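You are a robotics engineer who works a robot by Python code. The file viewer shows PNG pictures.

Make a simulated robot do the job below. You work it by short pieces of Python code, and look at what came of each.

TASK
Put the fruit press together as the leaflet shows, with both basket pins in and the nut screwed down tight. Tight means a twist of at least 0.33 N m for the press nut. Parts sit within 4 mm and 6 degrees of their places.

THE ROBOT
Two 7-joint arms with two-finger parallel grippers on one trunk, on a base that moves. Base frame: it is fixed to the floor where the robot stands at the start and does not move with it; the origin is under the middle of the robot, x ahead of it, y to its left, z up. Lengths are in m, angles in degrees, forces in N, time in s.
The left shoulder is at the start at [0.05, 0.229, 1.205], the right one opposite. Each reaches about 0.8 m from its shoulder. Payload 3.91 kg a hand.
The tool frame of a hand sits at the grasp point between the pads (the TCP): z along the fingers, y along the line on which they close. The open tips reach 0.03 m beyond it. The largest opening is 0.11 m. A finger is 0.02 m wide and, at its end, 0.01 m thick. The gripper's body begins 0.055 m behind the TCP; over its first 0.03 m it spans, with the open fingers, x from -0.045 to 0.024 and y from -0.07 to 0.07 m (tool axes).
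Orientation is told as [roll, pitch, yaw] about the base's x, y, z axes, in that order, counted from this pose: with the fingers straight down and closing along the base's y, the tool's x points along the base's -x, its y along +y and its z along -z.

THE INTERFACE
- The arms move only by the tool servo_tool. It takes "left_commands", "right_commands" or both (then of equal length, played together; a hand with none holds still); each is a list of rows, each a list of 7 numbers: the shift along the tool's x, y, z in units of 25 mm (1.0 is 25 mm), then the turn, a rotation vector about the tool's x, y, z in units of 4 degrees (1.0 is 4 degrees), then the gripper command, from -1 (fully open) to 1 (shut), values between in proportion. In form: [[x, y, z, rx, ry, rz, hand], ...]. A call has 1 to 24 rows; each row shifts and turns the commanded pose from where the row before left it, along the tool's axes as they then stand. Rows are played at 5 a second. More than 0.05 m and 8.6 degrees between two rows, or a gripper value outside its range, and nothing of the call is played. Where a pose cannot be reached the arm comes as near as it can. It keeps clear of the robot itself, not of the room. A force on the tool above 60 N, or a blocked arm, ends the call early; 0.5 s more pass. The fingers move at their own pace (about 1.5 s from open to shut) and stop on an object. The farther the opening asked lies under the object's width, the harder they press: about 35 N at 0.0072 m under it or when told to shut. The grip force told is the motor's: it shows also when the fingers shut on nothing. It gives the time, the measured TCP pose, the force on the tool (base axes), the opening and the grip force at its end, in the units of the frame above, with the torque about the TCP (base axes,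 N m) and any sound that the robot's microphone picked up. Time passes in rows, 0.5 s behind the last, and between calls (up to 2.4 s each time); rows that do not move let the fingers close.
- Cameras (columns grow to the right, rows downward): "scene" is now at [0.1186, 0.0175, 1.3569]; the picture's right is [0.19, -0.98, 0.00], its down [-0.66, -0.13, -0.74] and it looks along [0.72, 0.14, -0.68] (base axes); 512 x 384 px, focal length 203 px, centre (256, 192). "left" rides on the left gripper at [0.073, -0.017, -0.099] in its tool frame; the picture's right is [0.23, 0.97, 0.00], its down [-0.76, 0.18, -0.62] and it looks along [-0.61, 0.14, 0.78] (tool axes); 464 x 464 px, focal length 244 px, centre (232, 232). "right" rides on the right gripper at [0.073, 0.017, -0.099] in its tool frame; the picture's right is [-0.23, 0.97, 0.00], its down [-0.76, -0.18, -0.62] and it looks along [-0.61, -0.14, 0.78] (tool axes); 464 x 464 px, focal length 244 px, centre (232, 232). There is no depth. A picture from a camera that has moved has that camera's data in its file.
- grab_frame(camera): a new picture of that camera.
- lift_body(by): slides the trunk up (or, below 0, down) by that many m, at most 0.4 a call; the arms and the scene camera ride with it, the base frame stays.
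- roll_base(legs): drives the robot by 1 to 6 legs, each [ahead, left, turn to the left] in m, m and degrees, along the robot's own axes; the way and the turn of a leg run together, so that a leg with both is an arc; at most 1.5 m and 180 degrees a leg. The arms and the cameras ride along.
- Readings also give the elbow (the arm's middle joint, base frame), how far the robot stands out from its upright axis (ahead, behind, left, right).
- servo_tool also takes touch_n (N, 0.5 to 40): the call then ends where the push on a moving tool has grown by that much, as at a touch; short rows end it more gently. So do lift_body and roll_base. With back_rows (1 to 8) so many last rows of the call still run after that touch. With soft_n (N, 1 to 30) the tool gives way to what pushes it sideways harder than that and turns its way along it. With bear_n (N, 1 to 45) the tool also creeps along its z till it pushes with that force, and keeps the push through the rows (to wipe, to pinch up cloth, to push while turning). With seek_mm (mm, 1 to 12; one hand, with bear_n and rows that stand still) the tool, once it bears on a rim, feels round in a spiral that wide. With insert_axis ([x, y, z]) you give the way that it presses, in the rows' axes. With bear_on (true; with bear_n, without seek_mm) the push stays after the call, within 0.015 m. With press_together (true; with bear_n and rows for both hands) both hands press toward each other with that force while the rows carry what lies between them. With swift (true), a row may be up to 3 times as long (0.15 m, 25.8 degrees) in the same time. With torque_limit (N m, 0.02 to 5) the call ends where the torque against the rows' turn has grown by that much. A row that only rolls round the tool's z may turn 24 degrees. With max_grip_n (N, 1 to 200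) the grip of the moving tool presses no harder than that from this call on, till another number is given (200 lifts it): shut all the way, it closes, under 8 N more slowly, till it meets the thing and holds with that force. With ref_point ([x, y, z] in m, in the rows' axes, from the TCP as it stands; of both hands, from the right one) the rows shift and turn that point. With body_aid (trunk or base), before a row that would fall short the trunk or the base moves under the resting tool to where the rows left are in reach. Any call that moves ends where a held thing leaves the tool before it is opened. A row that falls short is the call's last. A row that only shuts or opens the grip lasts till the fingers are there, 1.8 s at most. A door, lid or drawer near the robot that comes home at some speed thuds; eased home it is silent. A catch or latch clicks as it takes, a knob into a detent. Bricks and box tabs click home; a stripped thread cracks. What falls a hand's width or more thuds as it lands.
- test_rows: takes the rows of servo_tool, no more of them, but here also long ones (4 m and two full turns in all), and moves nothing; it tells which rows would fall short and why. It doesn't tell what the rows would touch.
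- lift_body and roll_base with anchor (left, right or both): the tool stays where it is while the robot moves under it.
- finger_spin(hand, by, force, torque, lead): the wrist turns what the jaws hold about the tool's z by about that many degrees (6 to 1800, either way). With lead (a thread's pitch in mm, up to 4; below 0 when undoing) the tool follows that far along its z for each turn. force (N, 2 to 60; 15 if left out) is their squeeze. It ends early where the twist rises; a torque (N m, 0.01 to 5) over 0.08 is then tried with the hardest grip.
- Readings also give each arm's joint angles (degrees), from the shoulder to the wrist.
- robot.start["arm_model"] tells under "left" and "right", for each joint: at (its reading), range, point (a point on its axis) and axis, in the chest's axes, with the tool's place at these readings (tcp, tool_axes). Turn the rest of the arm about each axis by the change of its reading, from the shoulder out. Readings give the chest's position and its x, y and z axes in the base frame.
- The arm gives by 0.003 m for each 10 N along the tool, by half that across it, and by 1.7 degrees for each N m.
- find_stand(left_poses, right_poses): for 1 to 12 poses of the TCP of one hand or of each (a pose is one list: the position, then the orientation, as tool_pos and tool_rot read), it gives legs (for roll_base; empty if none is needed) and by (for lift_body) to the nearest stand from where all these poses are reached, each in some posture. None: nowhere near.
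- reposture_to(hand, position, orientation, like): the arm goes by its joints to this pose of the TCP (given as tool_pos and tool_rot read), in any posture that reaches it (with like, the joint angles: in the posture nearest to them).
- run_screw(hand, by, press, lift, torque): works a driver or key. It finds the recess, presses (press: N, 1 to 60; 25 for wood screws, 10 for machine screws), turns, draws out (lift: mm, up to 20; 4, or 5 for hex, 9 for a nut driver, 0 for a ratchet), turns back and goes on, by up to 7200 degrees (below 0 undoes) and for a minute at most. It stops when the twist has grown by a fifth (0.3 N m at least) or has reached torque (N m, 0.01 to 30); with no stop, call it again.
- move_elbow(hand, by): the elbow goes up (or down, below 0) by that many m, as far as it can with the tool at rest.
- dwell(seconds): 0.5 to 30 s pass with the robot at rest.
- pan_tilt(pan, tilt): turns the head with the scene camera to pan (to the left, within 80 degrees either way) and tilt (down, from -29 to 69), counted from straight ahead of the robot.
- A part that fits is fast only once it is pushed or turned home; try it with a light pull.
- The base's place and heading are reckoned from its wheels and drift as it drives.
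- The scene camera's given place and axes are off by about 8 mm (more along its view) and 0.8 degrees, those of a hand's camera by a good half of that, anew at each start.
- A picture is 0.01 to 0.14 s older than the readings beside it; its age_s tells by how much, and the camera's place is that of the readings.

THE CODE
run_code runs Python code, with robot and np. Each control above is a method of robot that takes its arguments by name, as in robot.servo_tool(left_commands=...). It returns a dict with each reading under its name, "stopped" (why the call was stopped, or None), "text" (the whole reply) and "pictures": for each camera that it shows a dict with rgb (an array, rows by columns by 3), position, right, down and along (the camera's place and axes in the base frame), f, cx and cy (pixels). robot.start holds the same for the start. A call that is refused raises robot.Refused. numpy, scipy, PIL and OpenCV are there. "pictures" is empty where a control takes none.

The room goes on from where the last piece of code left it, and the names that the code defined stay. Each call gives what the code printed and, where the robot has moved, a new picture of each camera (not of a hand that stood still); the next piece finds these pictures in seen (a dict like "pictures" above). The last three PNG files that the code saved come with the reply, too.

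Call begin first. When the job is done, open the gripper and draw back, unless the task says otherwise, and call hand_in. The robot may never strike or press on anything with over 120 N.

Request:
begin()

```text
The code runs in /workdir/runs/start0.
clock: 0.0
left_tool_pos: [0.4484, 0.3093, 1.2482]
left_tool_rot: [-0.1, 0.0, 0.0]
left_force: [-0.6, -0.4, -0.2]
left_wrist_torque: [-0.01, -0.01, 0.0]
left_width: 0.11
left_grip_force: 0.0
left_joint angles: [-27.1, 138.1, 38.8, 87.5, 131.4, -92.6, 25.9]
left_elbow: [0.17, 0.4297, 1.4114]
right_tool_pos: [0.4148, -0.0197, 1.2248]
right_tool_rot: [0.1, 0.1, 0.0]
right_force: [0.2, -0.1, 0.2]
right_wrist_torque: [-0.01, 0.01, 0.01]
right_width: 0.1099
right_grip_force: 0.0
right_joint angles: [106.1, 14.1, -71.9, 86.9, -74.4, 112.2, -101.6]
right_elbow: [0.344, -0.2862, 1.2945]
trunk travel left (down, up): [-0.425, 0.078]
robot x, y, heading: [-0.0009, -0.0011, 0.1]
stands out: [0.494, 0.295, 0.5, 0.352]
chest position: [-0.0003, -0.0003, 1.2045]
chest axes: [[1.0, 0.0, 0.0], [0.0, 1.0, 0.0], [0.0, 0.0, 1.0]]
head pan, tilt: [11.1, 42.5]
at 0 s; pictures: scene, right, left
```

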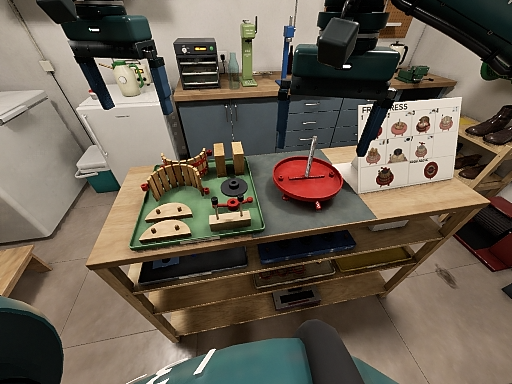

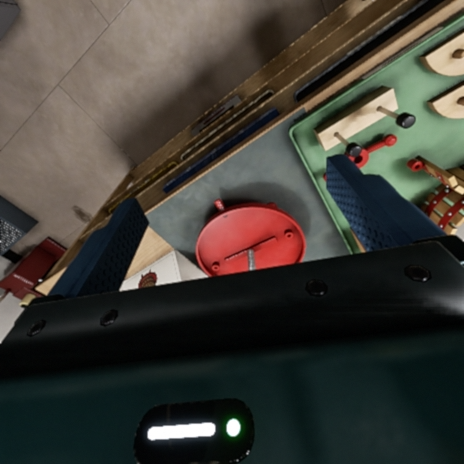

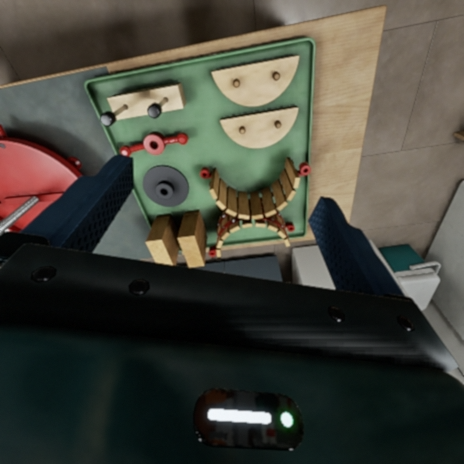

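```python
from PIL import Image
import cv2, json
print(robot.start.keys())
for k,v in robot.start['pictures'].items():
    print(k,{a:(b if a!='rgb' else b.shape) for a,b in v.items()})
print(robot.start['arm_model'])
def up(p,name,box=None,s=3):
    im=Image.fromarray(p['rgb'] if isinstance(p,dict) else p)
    if box: im=im.crop(box)
    im=im.resize((int(im.width*s),int(im.height*s)),Image.BICUBIC); im.save(name)
P=robot.start['pictures']
up(P['scene'],'a.png',(340,85,480,205),8)
up(P['scene'],'b.png',(120,125,380,260),5)
up(P['left'],'c.png',(60,20,340,290),4)
```

```text
dict_keys(['stopped', 'text', 'clock', 'left_tool_pos', 'left_tool_rot', 'left_force', 'left_wrist_torque', 'left_width', 'left_grip_force', 'left_joint angles', 'left_elbow', 'right_tool_pos', 'right_tool_rot', 'right_force', 'right_wrist_torque', 'right_width', 'right_grip_force', 'right_joint angles', 'right_elbow', 'trunk travel left (down, up)', 'robot x, y, heading', 'stands out', 'chest position', 'chest axes', 'head pan, tilt', 'pictures', 'arm_model'])
scene {'position': array([0.1186, 0.0175, 1.3569]), 'right': array([ 0.1917, -0.9814,  0.    ]), 'down': array([-0.6631, -0.1295, -0.7373]), 'along': array([ 0.7236,  0.1414, -0.6756]), 'f': 203.1, 'cx': 256.0, 'cy': 192.0, 'age_s': 0.056, 'rgb': (384, 512, 3)}
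right {'position': array([ 0.3432, -0.0046,  1.3237]), 'right': array([2.273e-01, 9.738e-01, 5.000e-04]), 'down': array([ 0.7624, -0.1783,  0.6221]), 'along': array([ 0.6059, -0.141 , -0.783 ]), 'f': 243.9, 'cx': 232.0, 'cy': 232.0, 'age_s': 0.026, 'rgb': (464, 464, 3)}
left {'position': array([0.3738, 0.2936, 1.3471]), 'right': array([-2.281e-01,  9.737e-01,  3.000e-04]), 'down': array([0.7603, 0.178 , 0.6248]), 'along': array([ 0.6082,  0.1427, -0.7808]), 'f': 243.9, 'cx': 232.0, 'cy': 232.0, 'age_s': 0.036, 'rgb': (464, 464, 3)}
{'left': {'at': [-27.13, 138.11, 38.79, 87.48, 131.44, -92.64, 25.93], 'range': [[-66.0, 170.0], [-23.0, 147.0], [-147.0, 147.0], [2.0, 144.0], [-164.0, 164.0], [-115.0, 115.0], [-172.0, 172.0]], 'point': [[0.05, 0.1646, 0.0], [0.05, 0.229, 0.0], [0.0816, 0.2911, 0.0616], [0.1729, 0.4267, 0.2057], [0.2652, 0.3985, 0.2234], [0.4485, 0.3094, 0.2328], [0.4485, 0.3094, 0.1778]], 'axis': [[0.0, -1.0, 0.0], [0.89, 0.0, -0.456], [-0.3394, -0.6677, -0.6625], [0.3203, 0.5802, -0.7488], [-0.8985, 0.4366, -0.046], [-0.437, -0.8994, -0.0001], [0.0001, -0.0001, 1.0]], 'slides': [False, False, False, False, False, False, False], 'tcp': [0.4484, 0.3095, 0.0428], 'tool_axes': [[-1.0, -0.0003, 0.0001], [-0.0003, 1.0, 0.0001], [-0.0001, 0.0001, -1.0]]}, 'right': {'at': [106.14, 14.12, -71.86, 86.86, -74.38, 112.19, -101.63], 'range': [[-66.0, 170.0], [-23.0, 147.0], [-147.0, 147.0], [2.0, 144.0], [-164.0, 164.0], [-115.0, 115.0], [-172.0, 172.0]], 'point': [[0.05, -0.1646, 0.0], [0.05, -0.229, 0.0], [0.1366, -0.2517, 0.0251], [0.3415, -0.2862, 0.0909], [0.3779, -0.205, 0.1321], [0.416, -0.02, 0.2092], [0.416, -0.02, 0.1542]], 'axis': [[0.0, -1.0, 0.0], [0.278, 0.0, -0.9606], [0.9316, -0.2439, 0.2696], [-0.3371, -0.3019, 0.8917], [0.1869, 0.9069, 0.3777], [-0.9794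, 0.2018, 0.0], [0.0, 0.0, -1.0]], 'slides': [False, False, False, False, False, False, False], 'tcp': [0.416, -0.02, 0.0192], 'tool_axes': [[-1.0, 0.0002, 0.0], [0.0002, 1.0, 0.0], [0.0, 0.0, -1.0]]}}
at 0 s; pictures: a.png, b.png, c.png
```

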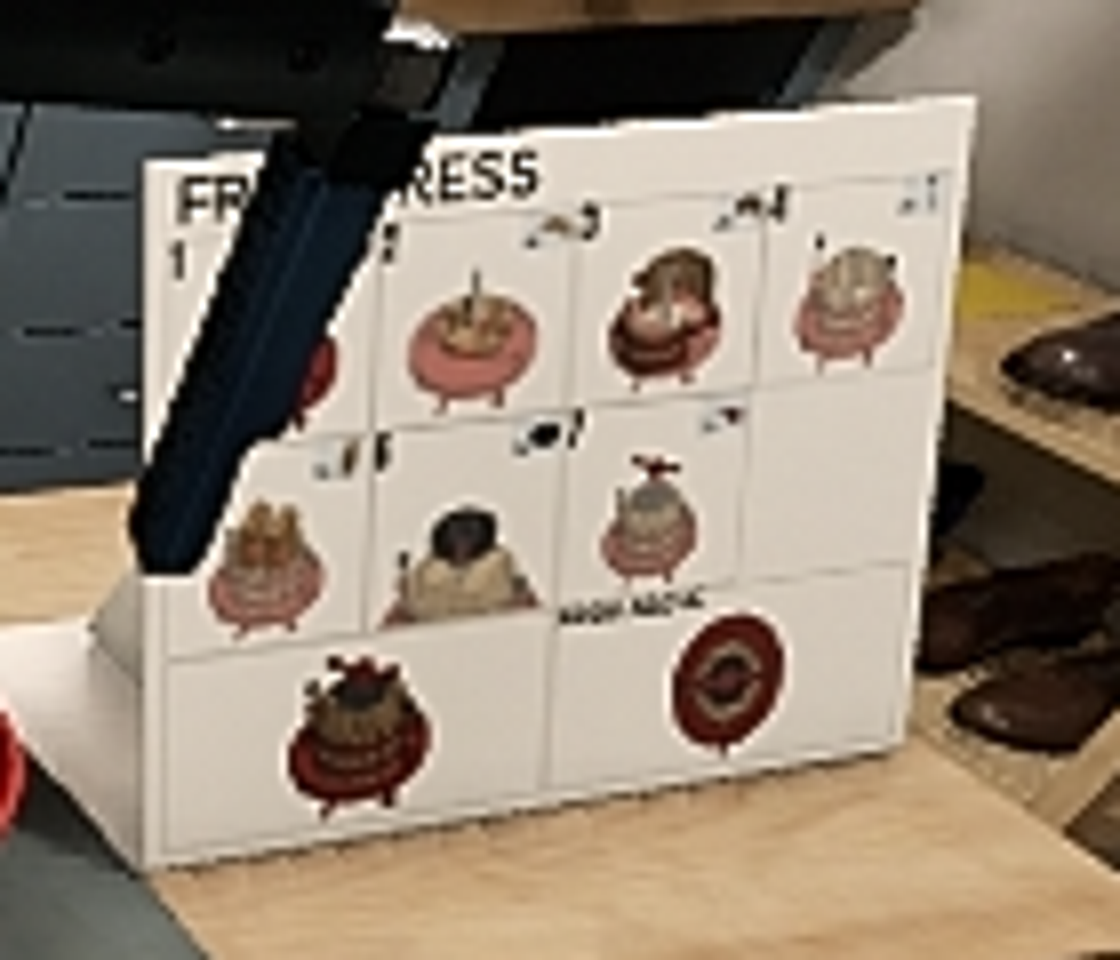

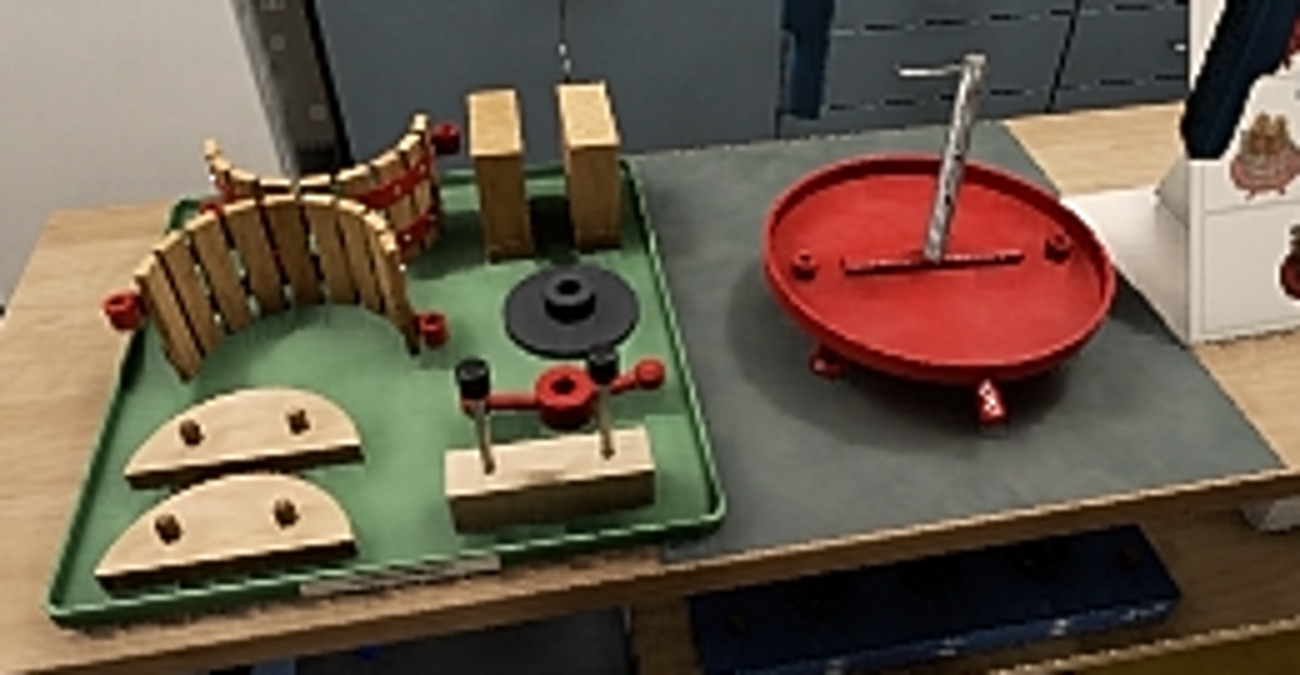

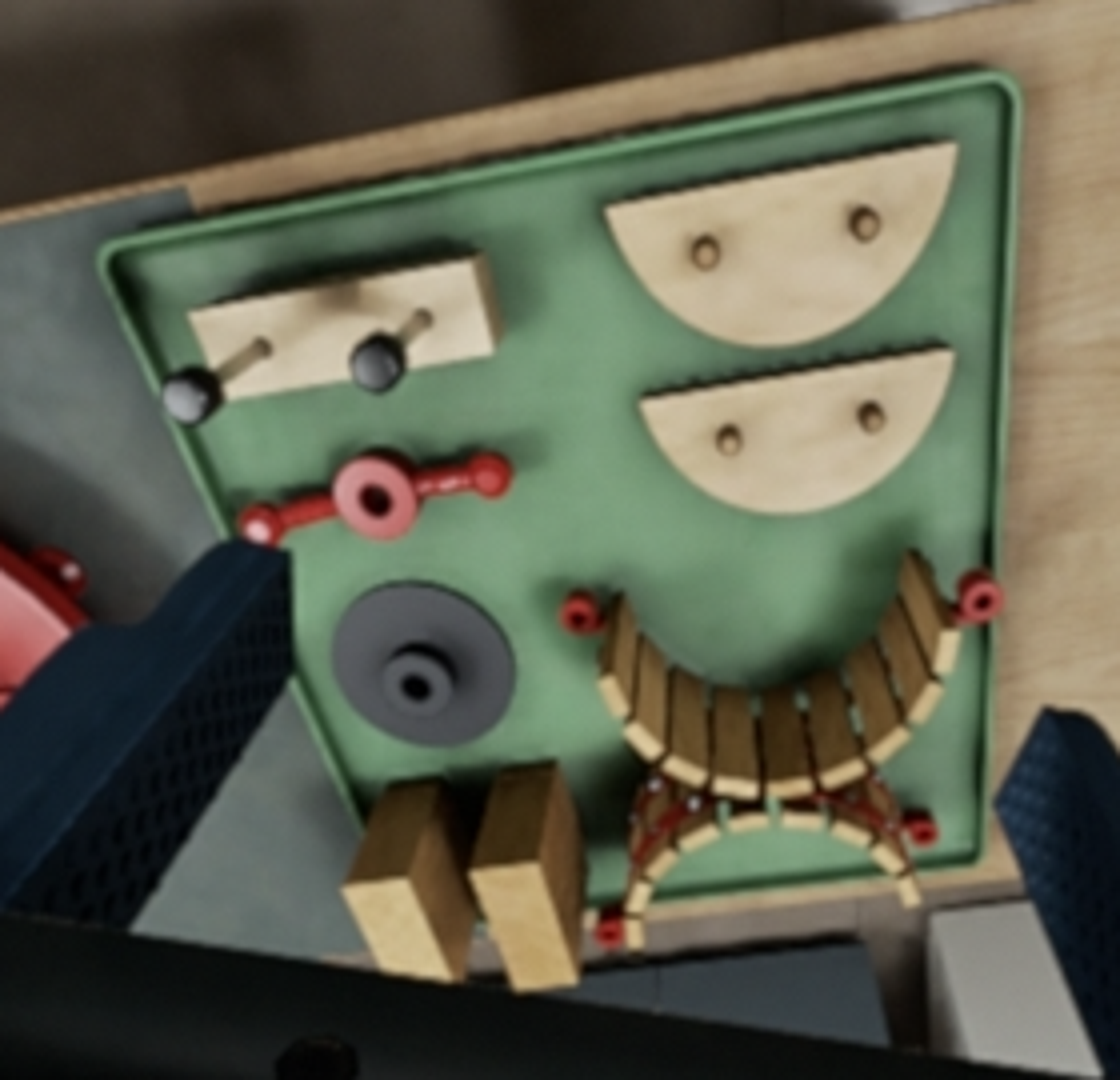

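```python
from scipy.spatial.transform import Rotation as Rot
np.set_printoptions(precision=4,suppress=True)
R0=np.diag([-1.,1.,-1.])
def rpy2R(r): return Rot.from_euler('xyz',r,degrees=True).as_matrix()@R0
def R2rpy(R): return Rot.from_matrix(R@R0.T).as_euler('xyz',degrees=True)
def ray(p,u,v):
    d=p['along']+p['right']*(u-p['cx'])/p['f']+p['down']*(v-p['cy'])/p['f']
    return np.array(p['position']),d/np.linalg.norm(d)
def onz(p,u,v,z):
    o,d=ray(p,u,v); return o+d*(z-o[2])/d[2]
def proj(p,X):
    X=np.asarray(X,float); d=X-p['position']
    z=d@p['along']
    return np.stack([p['cx']+p['f']*(d@p['right'])/z,p['cy']+p['f']*(d@p['down'])/z],-1)
def tri(obs):
    A=np.zeros((3,3));b=np.zeros(3)
    for p,u,v in obs:
        o,d=ray(p,u,v); M=np.eye(3)-np.outer(d,d); A+=M;b+=M@o
    X=np.linalg.solve(A,b)
    return X,[np.round(proj(p,X)-[u,v],1).tolist() for p,u,v in obs]
S,L,Rr=P['scene'],P['left'],P['right']
def sb(x,y): return (120+x/5,125+y/5)
def lc(x,y): return (60+x/4,20+y/4)
for n,a,b in [('trayFL',(52,612),(1012,78)),('trayFR',(722,518),(105,252)),('nut',(563,385),(375,497)),('plate',(568,288),(415,685)),('pinL',(472,370),(378,365)),('pinR',(602,357),(192,395)),('peg',(167,522),(864,225)),('lug',(120,303),(980,597)),('blk',(495,120),(520,925))]:
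    print(n,tri([(S,*sb(*a)),(L,*lc(*b))]))
print('spout',tri([(S,*sb(990,410)),(Rr,218,203)]))
print('socketL',tri([(S,*sb(803,260)),(Rr,289,234)]))
print('socketR',tri([(S,*sb(1058,240)),(Rr,215,267)]))
```

```text
trayFL (array([0.3506, 0.4125, 0.874 ]), [[-1.1, 0.4], [-1.8, 1.2]])
trayFR (array([0.4908, 0.0652, 0.864 ]), [[-0.2, 0.2], [-0.4, 0.3]])
nut (array([0.5642, 0.1841, 0.8809]), [[-0.4, 0.3], [-0.6, 0.5]])
plate (array([0.6631, 0.2084, 0.8791]), [[-0.3, 0.2], [-0.5, 0.4]])
pinL (array([0.4803, 0.2043, 0.9714]), [[-0.6, 0.5], [-1.1, 0.9]])
pinR (array([0.5064, 0.1385, 0.9687]), [[-0.5, 0.5], [-1.0, 0.8]])
peg (array([0.4069, 0.3712, 0.8911]), [[-0.8, 0.3], [-1.2, 0.8]])
lug (array([0.5253, 0.4596, 0.9391]), [[-1.1, 0.4], [-1.7, 0.9]])
blk (array([0.7553, 0.2864, 0.9556]), [[-0.4, 0.5], [-0.8, 0.8]])
spout (array([ 0.6108, -0.0967,  0.867 ]), [[0.5, 0.0], [0.7, -0.2]])
socketL (array([0.7082, 0.0417, 0.8969]), [[-0.1, -0.0], [-0.2, -0.0]])
socketR (array([ 0.781 , -0.1488,  0.8888]), [[0.7, -0.1], [1.0, -0.4]])
at 0 s; pictures: none, as the robot has not moved
```

```python
for n,(u,v) in dict(lBL=(358.5,194),lBR=(453,179),tFL=(86,264),tFR=(490,202),tBL=(130,167),tBR=(455,150)).items(): print(n,onz(S,u,v,0.855))
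last=dict(robot.start)
def upd(r):
    global last
    for k,v in r.items():
        if k not in('pictures',): last[k]=v
    return r
def pose(h): return np.array(last[h+'_tool_pos'],float), rpy2R(last[h+'_tool_rot'])
def g_of(w): return float(np.clip(1-2*w/0.11,-1,1))
grip={'left':-1.,'right':-1.}
def mkrows(p0,Ra,p1,Rb,g,step=0.03,astep=7.,n=None):
    rv=Rot.from_matrix(Ra.T@Rb).as_rotvec()
    if n is None: n=max(1,int(np.ceil(max(np.linalg.norm(p1-p0)/step,np.degrees(np.linalg.norm(rv))/astep))))
    rows=[];R=Ra.copy();dR=Rot.from_rotvec(rv/n).as_matrix()
    for i in range(n):
        rows.append(list(R.T@(p1-p0)/n/0.025)+list(np.degrees(rv)/n/4)+[g]); R=R@dR
    return [[float(x) for x in r] for r in rows]
def st(h,r=None):
    r=r or last
    print(h,'t',last.get('clock'),'pos',last[h+'_tool_pos'],'rot',last[h+'_tool_rot'],'F',last[h+'_force'],'T',last[h+'_wrist_torque'],'w',last[h+'_width'],'gf',last[h+'_grip_force'],'stop',last.get('stopped'))
def chk(h,p,R):
    p0,Ra=pose(h)
    r=robot.test_rows(**{h+'_commands':mkrows(p0,Ra,np.array(p,float),R,grip[h],n=8)}); print(r['text']); return r
```

```text
lBL [ 0.7168 -0.2435  0.855 ]
lBR [ 0.8789 -0.6232  0.855 ]
tFL [0.2943 0.5087 0.855 ]
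tFR [ 0.7614 -0.6845  0.855 ]
tBL [0.7076 0.675  0.855 ]
tBR [ 1.1246 -0.7437  0.855 ]
at 0 s; pictures: none, as the robot has not moved
```

```python
r=upd(robot.roll_base(legs=[[0,0,21.4],[0,-0.45,0]])); print(r['text'])
r=upd(robot.pan_tilt(pan=0,tilt=45))
```

```text
clock: 5.4
left_tool_pos: [0.4635, 0.0513, 1.2472]
left_tool_rot: [-0.1, 0.0, 22.4]
left_force: [-0.4, -0.7, -0.5]
left_wrist_torque: [0.02, -0.01, 0.02]
left_width: 0.11
left_grip_force: 0.2
left_joint angles: [-27.1, 138.1, 38.8, 87.5, 131.4, -92.6, 25.9]
left_elbow: [0.1616, 0.0564, 1.4088]
right_tool_pos: [0.5583, -0.2636, 1.2234]
right_tool_rot: [0.0, 0.0, 22.5]
right_force: [0.0, 0.0, -0.1]
right_wrist_torque: [-0.02, 0.01, 0.0]
right_width: 0.1099
right_grip_force: 0.1
right_joint angles: [106.1, 14.1, -71.9, 86.9, -74.4, 112.2, -101.6]
right_elbow: [0.5905, -0.5393, 1.2964]
trunk travel left (down, up): [-0.425, 0.078]
robot x, y, heading: [0.1669, -0.408, 22.3]
stands out: [0.494, 0.295, 0.5, 0.352]
chest position: [0.1677, -0.4048, 1.2044]
chest axes: [[0.9238, 0.3828, 0.0], [-0.3828, 0.9238, 0.0004], [0.0001, -0.0004, 1.0]]
head pan, tilt: [11.0, 42.5]
at 7 s; pictures: scene, right, left
```

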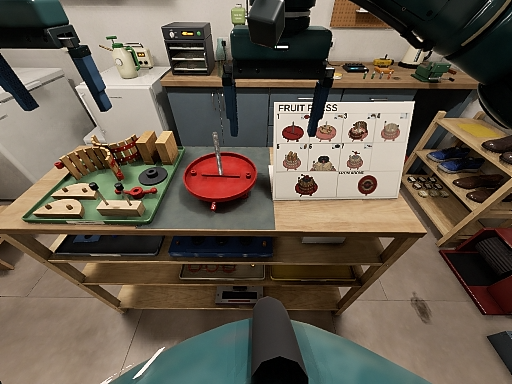

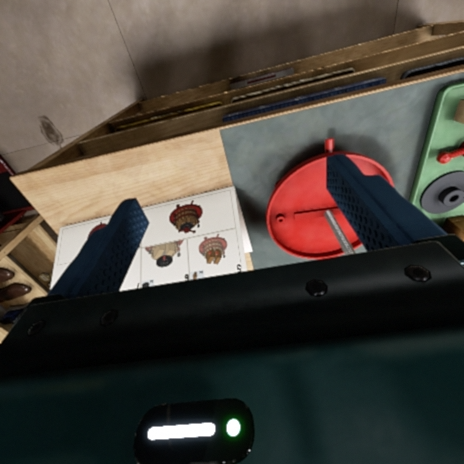

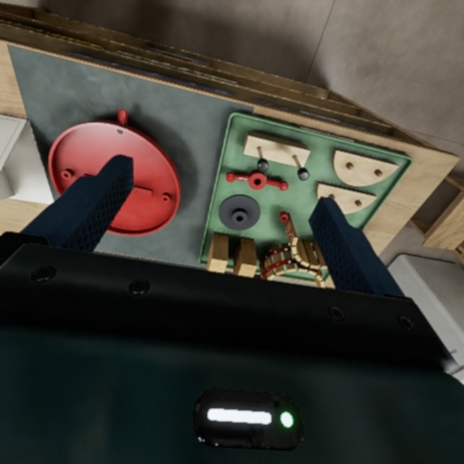

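```python
TH=22.0
Q=Rot.from_euler('z',TH,degrees=True).as_matrix()  # table->base
def cam(p):
    q=dict(p)
    for k in('position','right','down','along'): q[k]=Q.T@np.array(p[k],float)
    return q
def pose(h): return Q.T@np.array(last[h+'_tool_pos'],float), Q.T@rpy2R(last[h+'_tool_rot'])
def frc(h): return Q.T@np.array(last[h+'_force'],float)
def st(h):
    p,R=pose(h)
    print(h,'t',last.get('clock'),'pos',p,'rpy',np.round(R2rpy(R),1),'F',np.round(frc(h),1),'T',np.round(Q.T@np.array(last[h+'_wrist_torque']),2),'w',last[h+'_width'],'gf',last[h+'_grip_force'],'J',last[h+'_joint angles'],'stop',last.get('stopped'))
def rb():
    x,y,hd=last['robot x, y, heading']; print('robot',Q.T@np.array([x,y,0]),hd-TH,'chest',Q.T@np.array(last['chest position']),last['trunk travel left (down, up)'],last['stands out'])
S1=cam(seen['scene']);L1=cam(seen['left']);R1=cam(seen['right'])
S0,L0,Rr0=cam(S),cam(L),cam(Rr)
for n,(u,v) in dict(lBL=(273,200),lBR=(397,198),tFR=(428,233),matFR=(275,230),matFL=(150,229),tBR=(372,148)).items(): print(n,onz(S1,u,v,0.855))
print(tri([(S1,274,102),(S0,340+142/8,85+160/8)]))
print(tri([(S1,415,101),(S0,340+976/8,85+97/8)]))
print(tri([(S1,273,200),(S0,358.5,194)]))
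print(tri([(S1,397,198),(S0,453,179)]))
print(tri([(S1,215,133),(S0,*sb(975,60))]))
st('left');st('right');rb()
up(S1,'a.png',(265,95,425,205),7)
```

```text
lBL [ 0.5826 -0.4882  0.855 ]
lBR [ 0.5961 -0.9067  0.855 ]
tFR [ 0.4574 -0.9294  0.855 ]
matFR [ 0.4632 -0.4882  0.855 ]
matFL [ 0.4629 -0.1215  0.855 ]
tBR [ 0.9013 -0.9425  0.855 ]
(array([ 0.7204, -0.4821,  1.1207]), [[-0.0, 0.6], [0.0, -0.6]])
(array([ 0.7213, -0.8862,  1.1227]), [[-0.4, 1.4], [0.3, -1.2]])
(array([ 0.5684, -0.4869,  0.8654]), [[-0.0, 1.0], [-0.2, -0.9]])
(array([ 0.5765, -0.8908,  0.868 ]), [[-0.0, 1.6], [-0.2, -1.3]])
(array([ 0.6453, -0.3144,  1.0625]), [[0.0, 0.7], [-0.0, -0.7]])
left t 6.5 pos [ 0.4486 -0.1238  1.2472] rpy [-0.1  0.   0.4] F [-0.2  0.1 -0.4] T [0.05 0.04 0.  ] w 0.11 gf 0.1 J [-27.1, 138.1, 38.8, 87.5, 131.4, -92.6, 25.9] stop None
right t 6.5 pos [ 0.4186 -0.4531  1.223 ] rpy [0.  0.  0.5] F [0.7 0.1 0.4] T [ 0.01 -0.   -0.02] w 0.1099 gf 0.0 J [106.1, 14.1, -71.9, 86.9, -74.4, 112.2, -101.6] stop None
robot [ 0.0019 -0.4406  0.    ] 0.3000000000000007 chest [ 0.0038 -0.4376  1.2044] [-0.425, 0.078] [0.494, 0.295, 0.5, 0.352]
at 7 s; pictures: a.png
```

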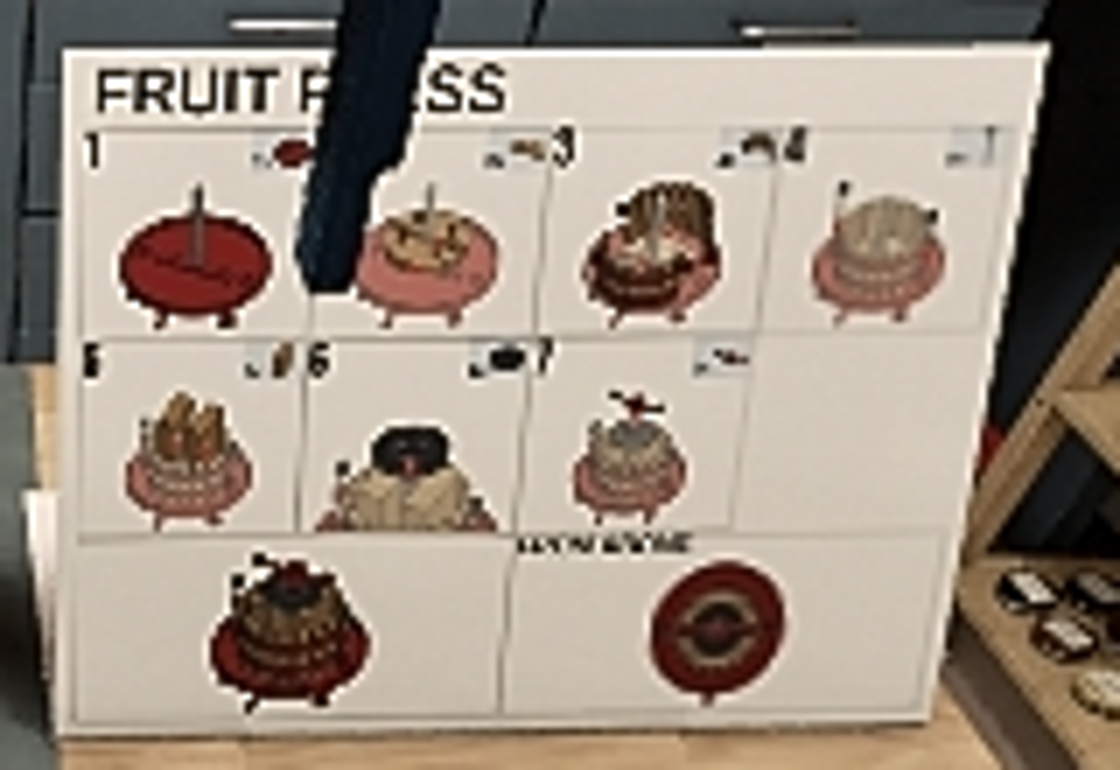

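```python
pics={}
def servo(h,rows,**kw):
    r=upd(robot.servo_tool(**{h+'_commands':rows},**kw))
    for k,v in r['pictures'].items(): pics[k]=cam(v)
    return r
def move(h,p=None,rpy=None,R=None,g=None,step=0.03,astep=7.,n=None,quiet=False,**kw):
    p0,Ra=pose(h)
    p=p0 if p is None else np.array(p,float)
    Rb=R if R is not None else (Ra if rpy is None else rpy2R(rpy))
    if g is not None: grip[h]=g
    rows=mkrows(p0,Ra,p,Rb,grip[h],step,astep,n)
    for i in range(0,len(rows),24):
        r=servo(h,rows[i:i+24],**kw)
        if r['stopped']: break
    if not quiet: st(h)
    extra=[l for l in r['text'].split('\n') if not l.startswith(('left_','right_','clock','trunk','robot x','stands','chest','head'))]
    if extra and not quiet: print(extra)
    return r
def chk(h,p,rpy=None,R=None):
    p0,Ra=pose(h)
    R=R if R is not None else (Ra if rpy is None else rpy2R(rpy))
    r=robot.test_rows(**{h+'_commands':mkrows(p0,Ra,np.array(p,float),R,grip[h],n=8)}); print(r['text']); return r
def grab(c):
    r=robot.grab_frame(camera=c); pics[c]=cam(r['pictures'][c]); return pics[c]
r=chk('right',[0.56,-0.62,1.12],[0,-40,0]); print(r.keys())
```

```text
every row is in reach
dict_keys(['stopped', 'text', 'every row is in reach', 'pictures'])
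at 7 s; pictures: scene
```

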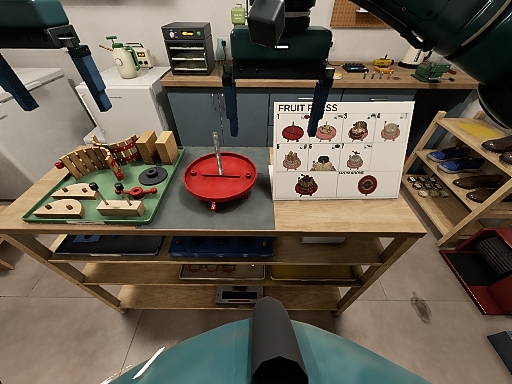

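```python
r=move('right',[0.58,-0.62,1.12],[0,-40,0])
def rect(p,o,ex,ey,w,h,res,name=None):
    a,b=np.meshgrid(np.arange(int(w/res))*res,np.arange(int(h/res))*res)
    X=np.array(o)+a[...,None]*np.array(ex)+b[...,None]*np.array(ey)
    uv=proj(p,X).astype(np.float32)
    im=cv2.remap(p['rgb'],uv[...,0],uv[...,1],cv2.INTER_CUBIC)
    if name: Image.fromarray(im).save(name)
    return im
lo=np.array([0.725,-0.47,1.13]);ley=np.array([-0.487,0,-0.873])
rect(pics['right'],lo,[0,-1,0],ley,0.44,0.33,0.0003,'a.png');
```

```text
right t 8.8 pos [ 0.5774 -0.624   1.1201] rpy [  0.2 -39.8   0.1] F [-0.5 -0.7 -0.4] T [-0.05 -0.02  0.02] w 0.1099 gf 0.1 J [101.0, 45.5, -93.2, 103.7, -116.2, 72.5, -116.8] stop None
["right joints allow a turn about the tool's z of: [330.0, -60.0]"]
Traceback (most recent call last):
  File "code7", line 11, in <module>
    rect(pics['right'],lo,[0,-1,0],ley,0.44,0.33,0.0003,'a.png');
         ~~~~^^^^^^^^^
KeyError: 'right'
at 9 s; pictures: scene, right
```

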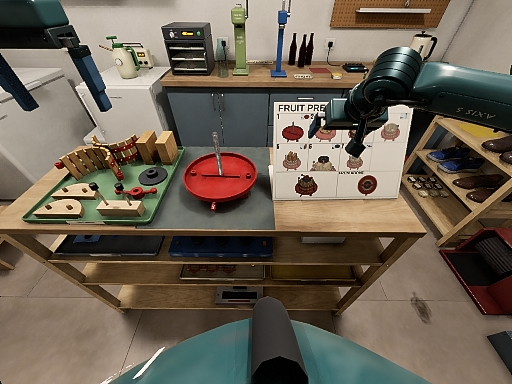

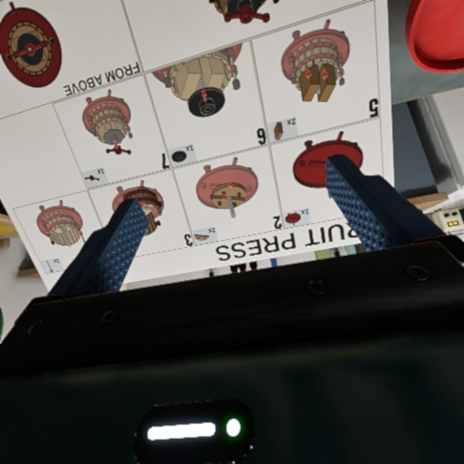

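```python
r=move('right',[0.63,-0.60,1.115],[0,-40,0]); rb()
A1=grab('right')
rect(A1,lo,[0,-1,0],ley,0.33,0.26,0.00022,'a.png');
r=move('right',[0.63,-0.77,1.115],[0,-40,0])
A2=grab('right')
rect(A2,lo+[0,-0.14,0],[0,-1,0],ley,0.30,0.26,0.00022,'b.png');
```

```text
right t 9.6 pos [ 0.6315 -0.5991  1.1117] rpy [  0.2 -40.3  -0.3] F [-0.5  0.1 -0.1] T [-0.01  0.01 -0.02] w 0.1099 gf 0.0 J [98.8, 35.9, -93.3, 89.3, -116.7, 69.3, -120.1] stop None
["right joints allow a turn about the tool's z of: [320.0, -50.0]"]
robot [ 0.0019 -0.4406  0.    ] 0.3000000000000007 chest [ 0.0038 -0.4377  1.2046] [-0.425, 0.078] [0.655, 0.295, 0.5, 0.458]
right t 11.3 pos [ 0.6324 -0.7679  1.1182] rpy [ -0.1 -39.9  -0.2] F [-0.7 -0.1  0.5] T [ 0.01 -0.01 -0.01] w 0.1099 gf 0.1 J [98.0, 55.8, -90.7, 87.2, -108.4, 62.7, -143.5] stop None
["right joints allow a turn about the tool's z of: [320.0, -30.0]"]
at 11 s; pictures: scene, right, a.png, b.png
```

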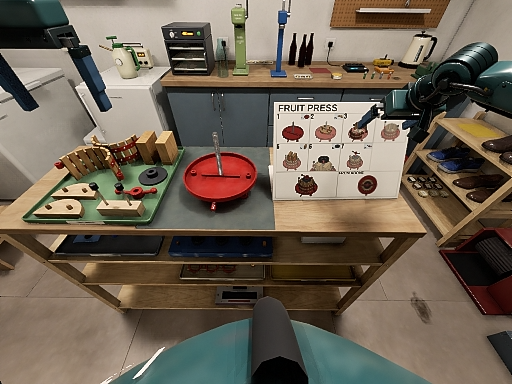

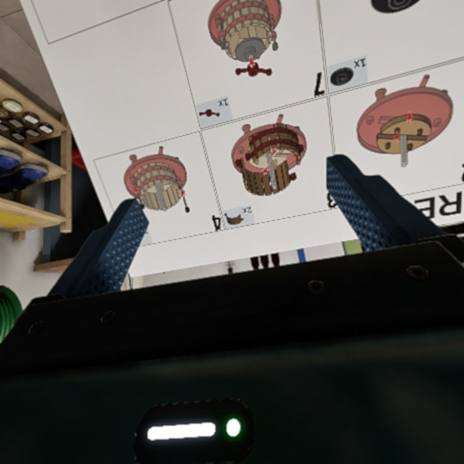

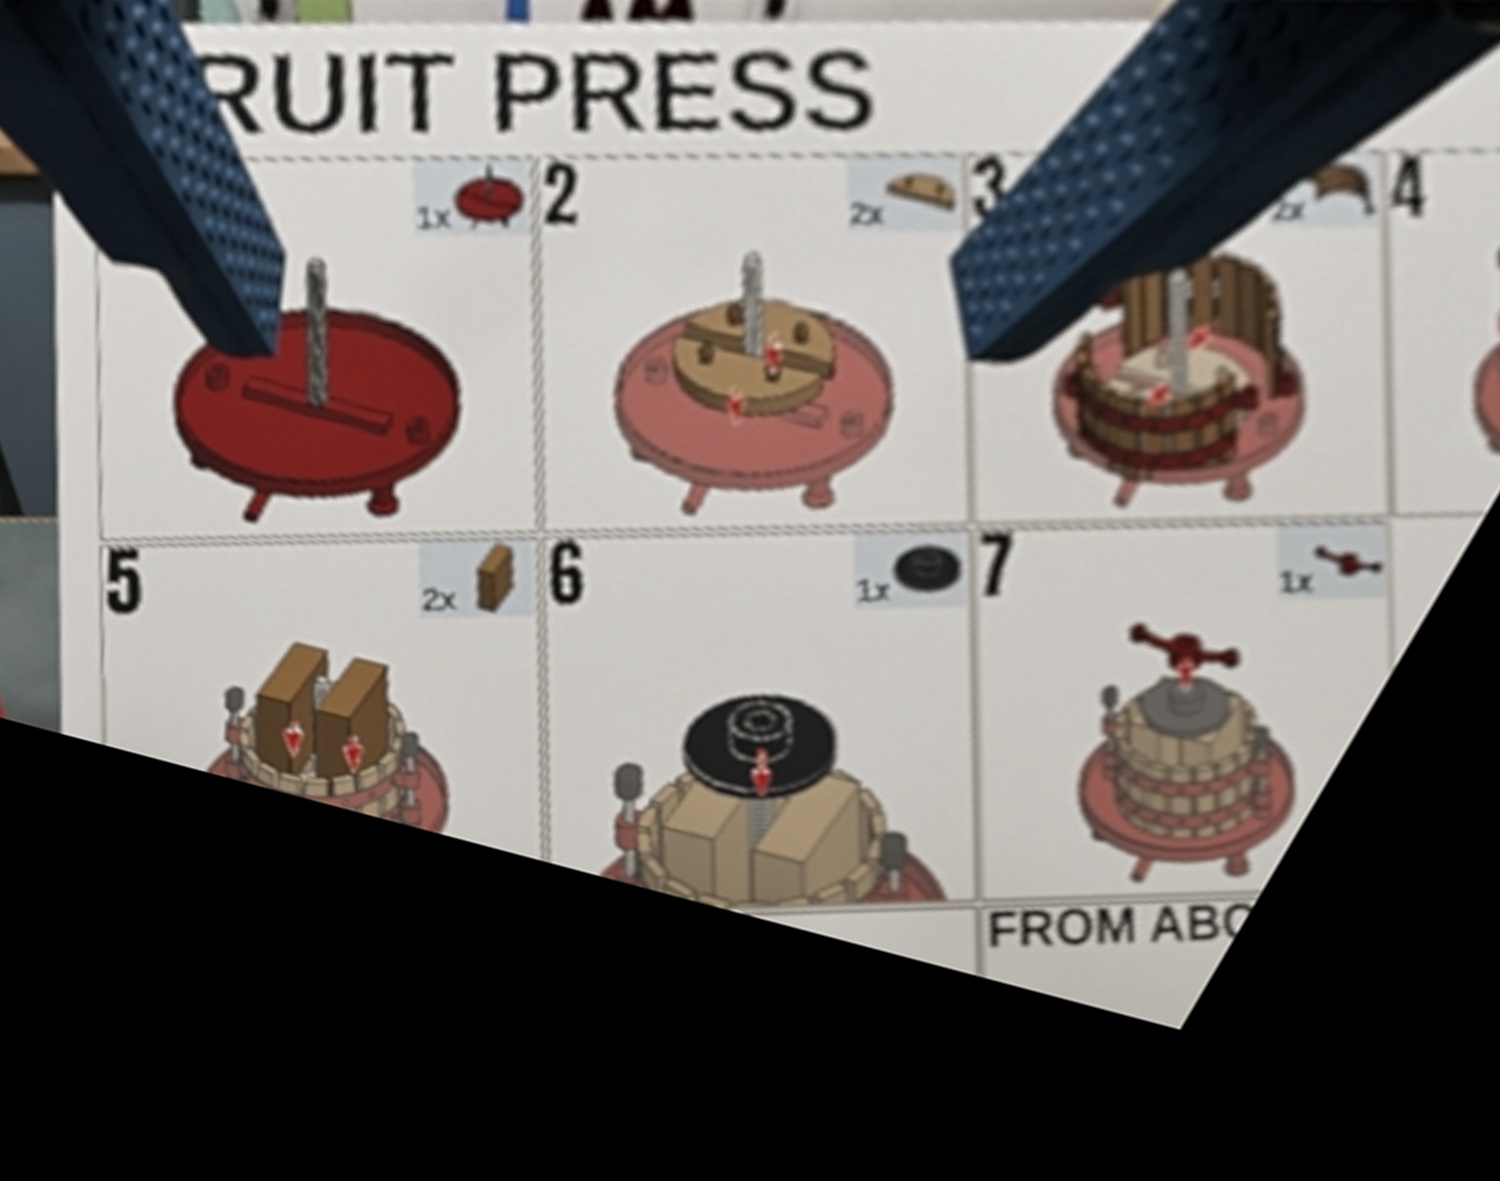

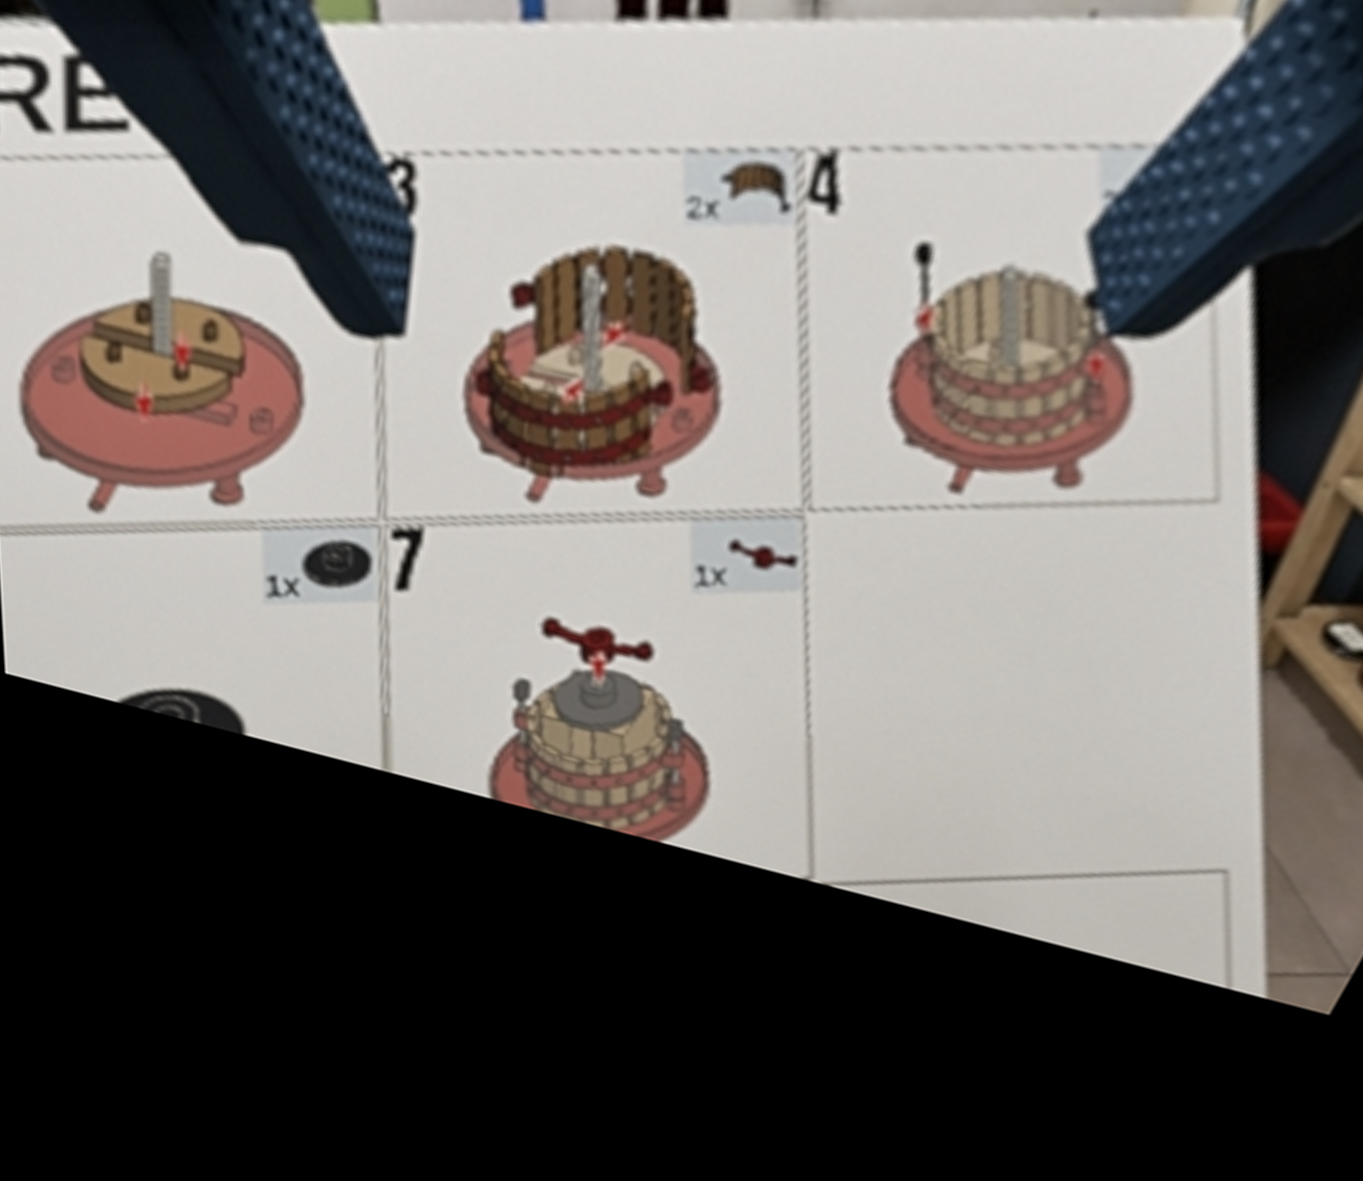

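```python
r=move('right',[0.55,-0.78,0.975],[0,-40,0])
A3=grab('right')
rect(A3,lo+[0,-0.24,0]+ley*0.19,[0,-1,0],ley,0.17,0.13,0.00014,'a.png');
r=move('right',[0.55,-0.585,0.975],[0,-40,0])
A4=grab('right')
rect(A4,lo+[0,-0.01,0]+ley*0.11,[0,-1,0],ley,0.22,0.21,0.00016,'b.png');
```

```text
right t 12.9 pos [ 0.5496 -0.7826  0.976 ] rpy [ -0.1 -39.9   0.6] F [-0.1  0.3  0.3] T [ 0.03 -0.01 -0.01] w 0.1099 gf 0.0 J [85.5, 69.1, -99.5, 106.0, -127.3, 48.5, -126.9] stop None
["right joints allow a turn about the tool's z of: [310.0, -50.0]"]
right t 14.7 pos [ 0.5502 -0.5843  0.9778] rpy [ -0.3 -39.9  -0.2] F [0.1 0.4 0.2] T [ 0.01 -0.   -0.01] w 0.1099 gf 0.1 J [84.1, 40.8, -97.3, 108.2, -137.6, 69.9, -100.4] stop None
["right joints allow a turn about the tool's z of: [310.0, -100.0]"]
at 15 s; pictures: scene, right, a.png, b.png
```

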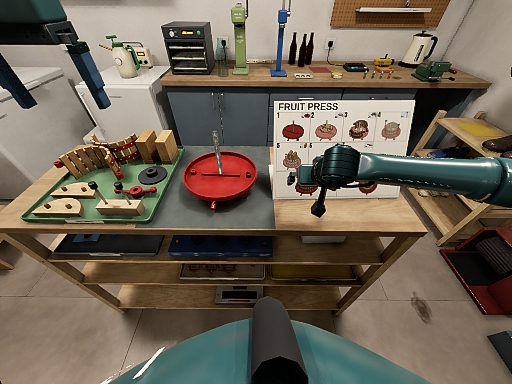

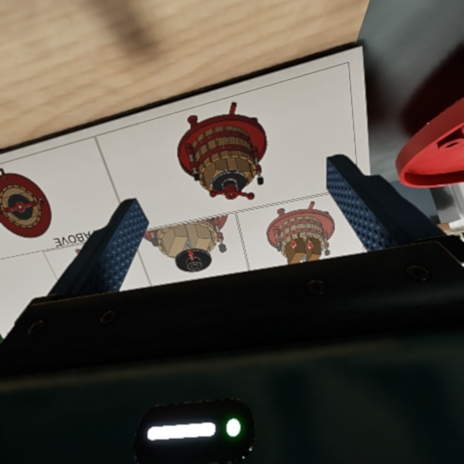

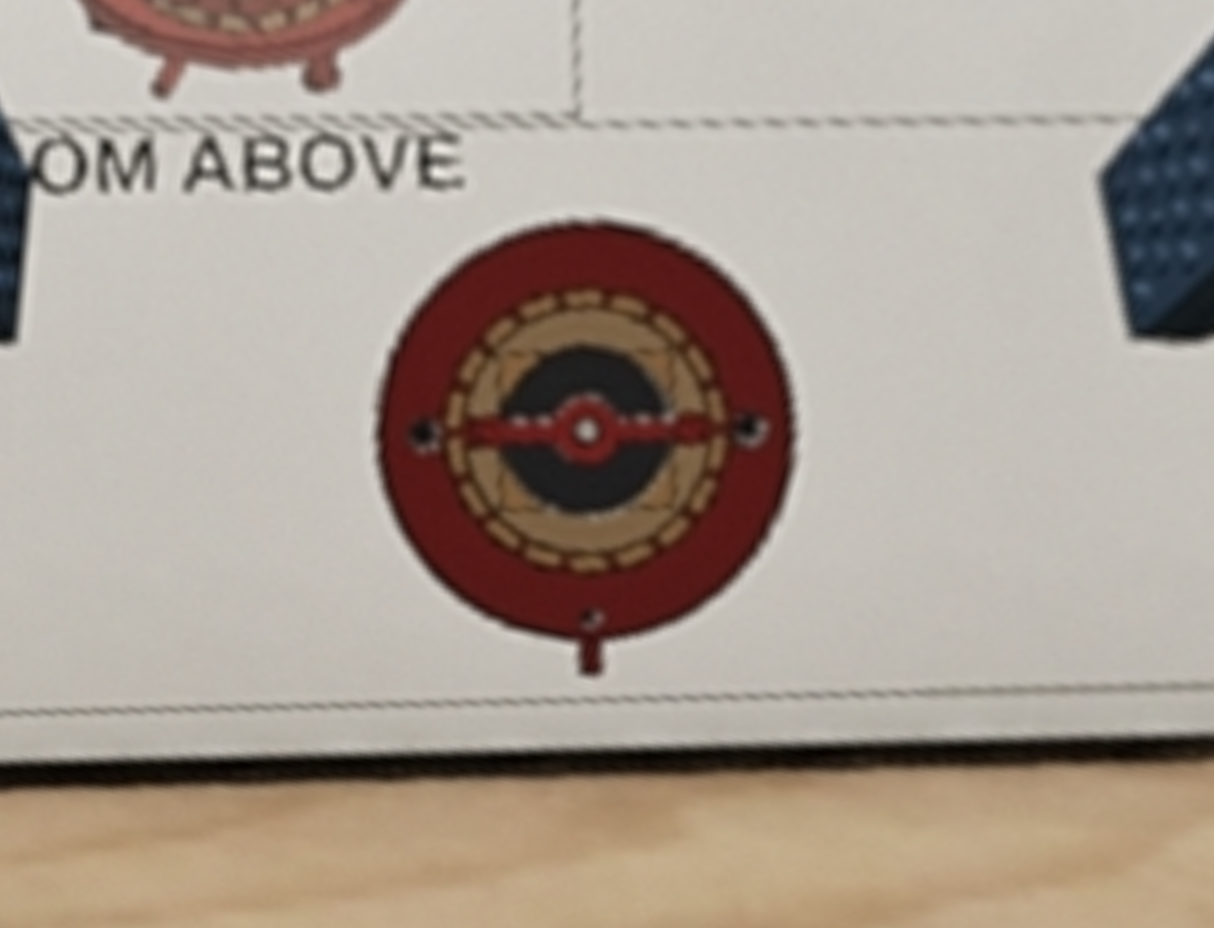

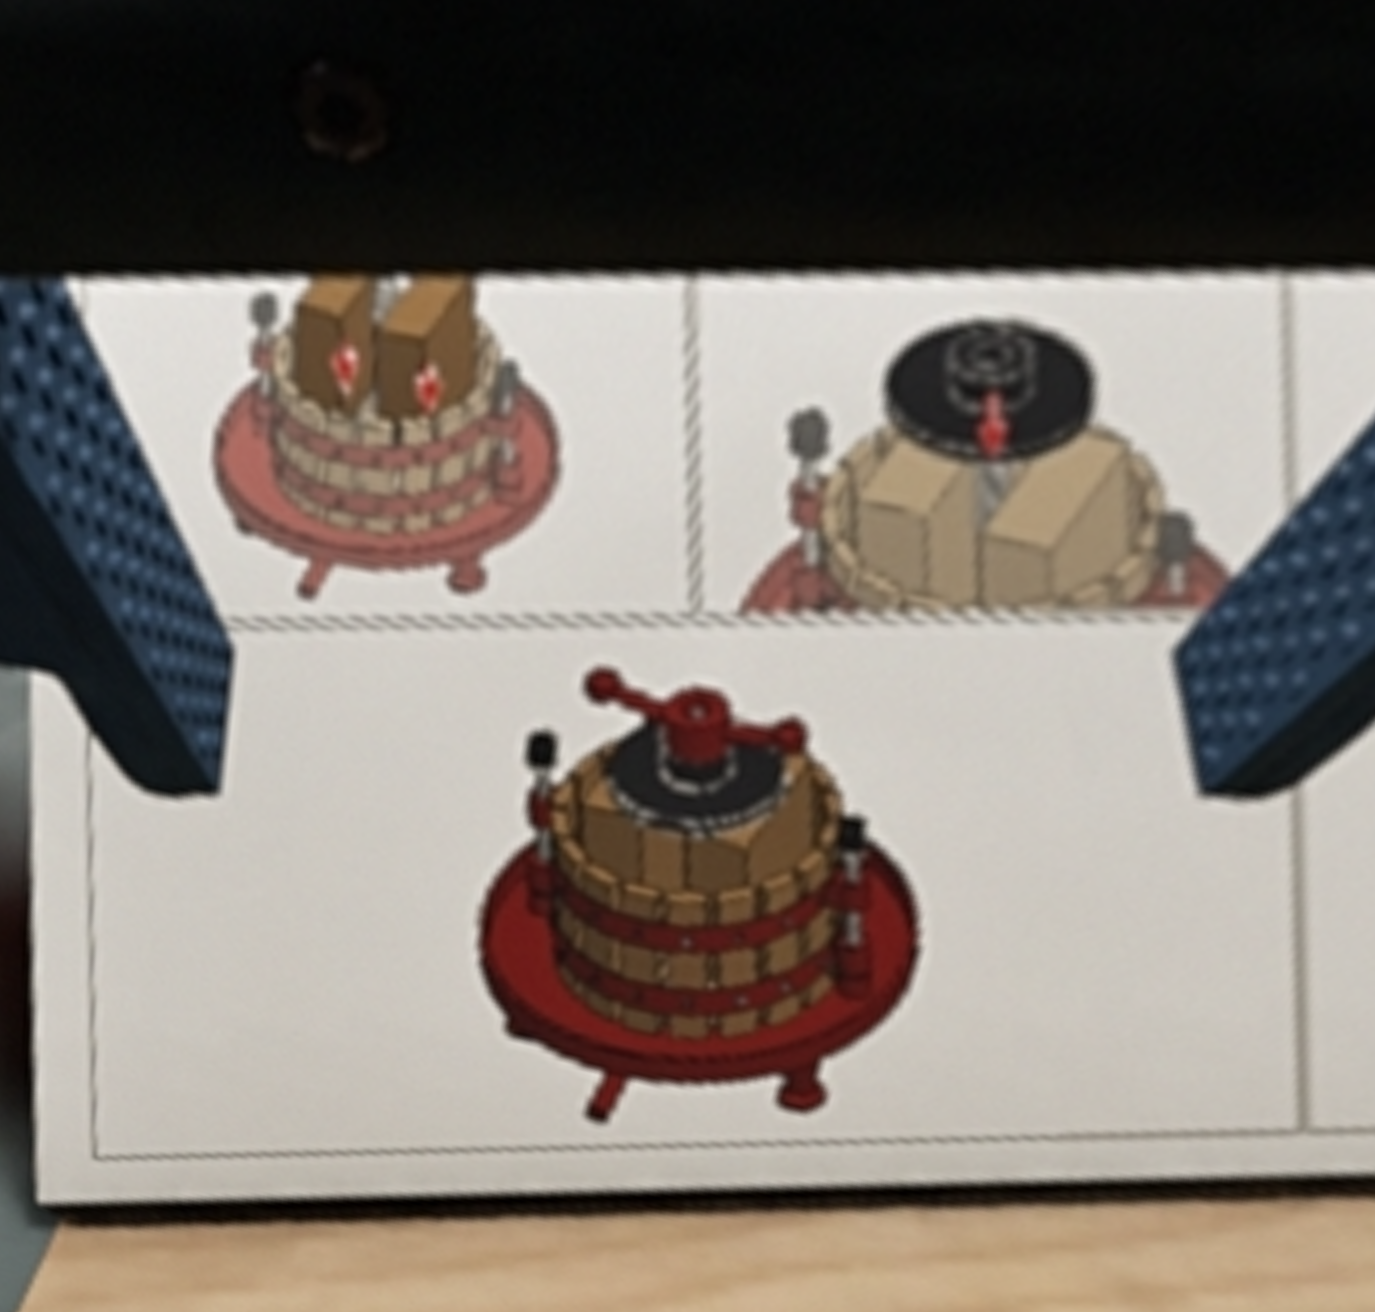

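```python
r=move('right',[0.48,-0.66,1.12],[0,-10,0])
chk('right',[0.36,-0.66,1.10],[0,40,0])
r=move('right',[0.36,-0.66,1.10],[0,40,0])
B1=grab('right'); up(B1,'a.png',None,2)
```

```text
right t 16.4 pos [ 0.4831 -0.6567  1.1201] rpy [  0.1 -10.    0. ] F [-0.4  0.1  0.4] T [-0.01  0.01  0.02] w 0.1099 gf 0.1 J [101.2, 50.1, -85.1, 103.8, -87.9, 95.4, -125.7] stop None
["right joints allow a turn about the tool's z of: [290.0, -40.0]"]
every row is in reach
right t 18.3 pos [ 0.3562 -0.6612  1.0979] rpy [-0.3 39.6 -0.1] F [0.1 0.4 0.3] T [0.02 0.   0.01] w 0.1099 gf 0.1 J [106.5, 47.4, -105.3, 99.3, -48.1, 110.2, -125.1] stop None
["right joints allow a turn about the tool's z of: [310.0, -50.0]"]
at 18 s; pictures: scene, right, a.png
```

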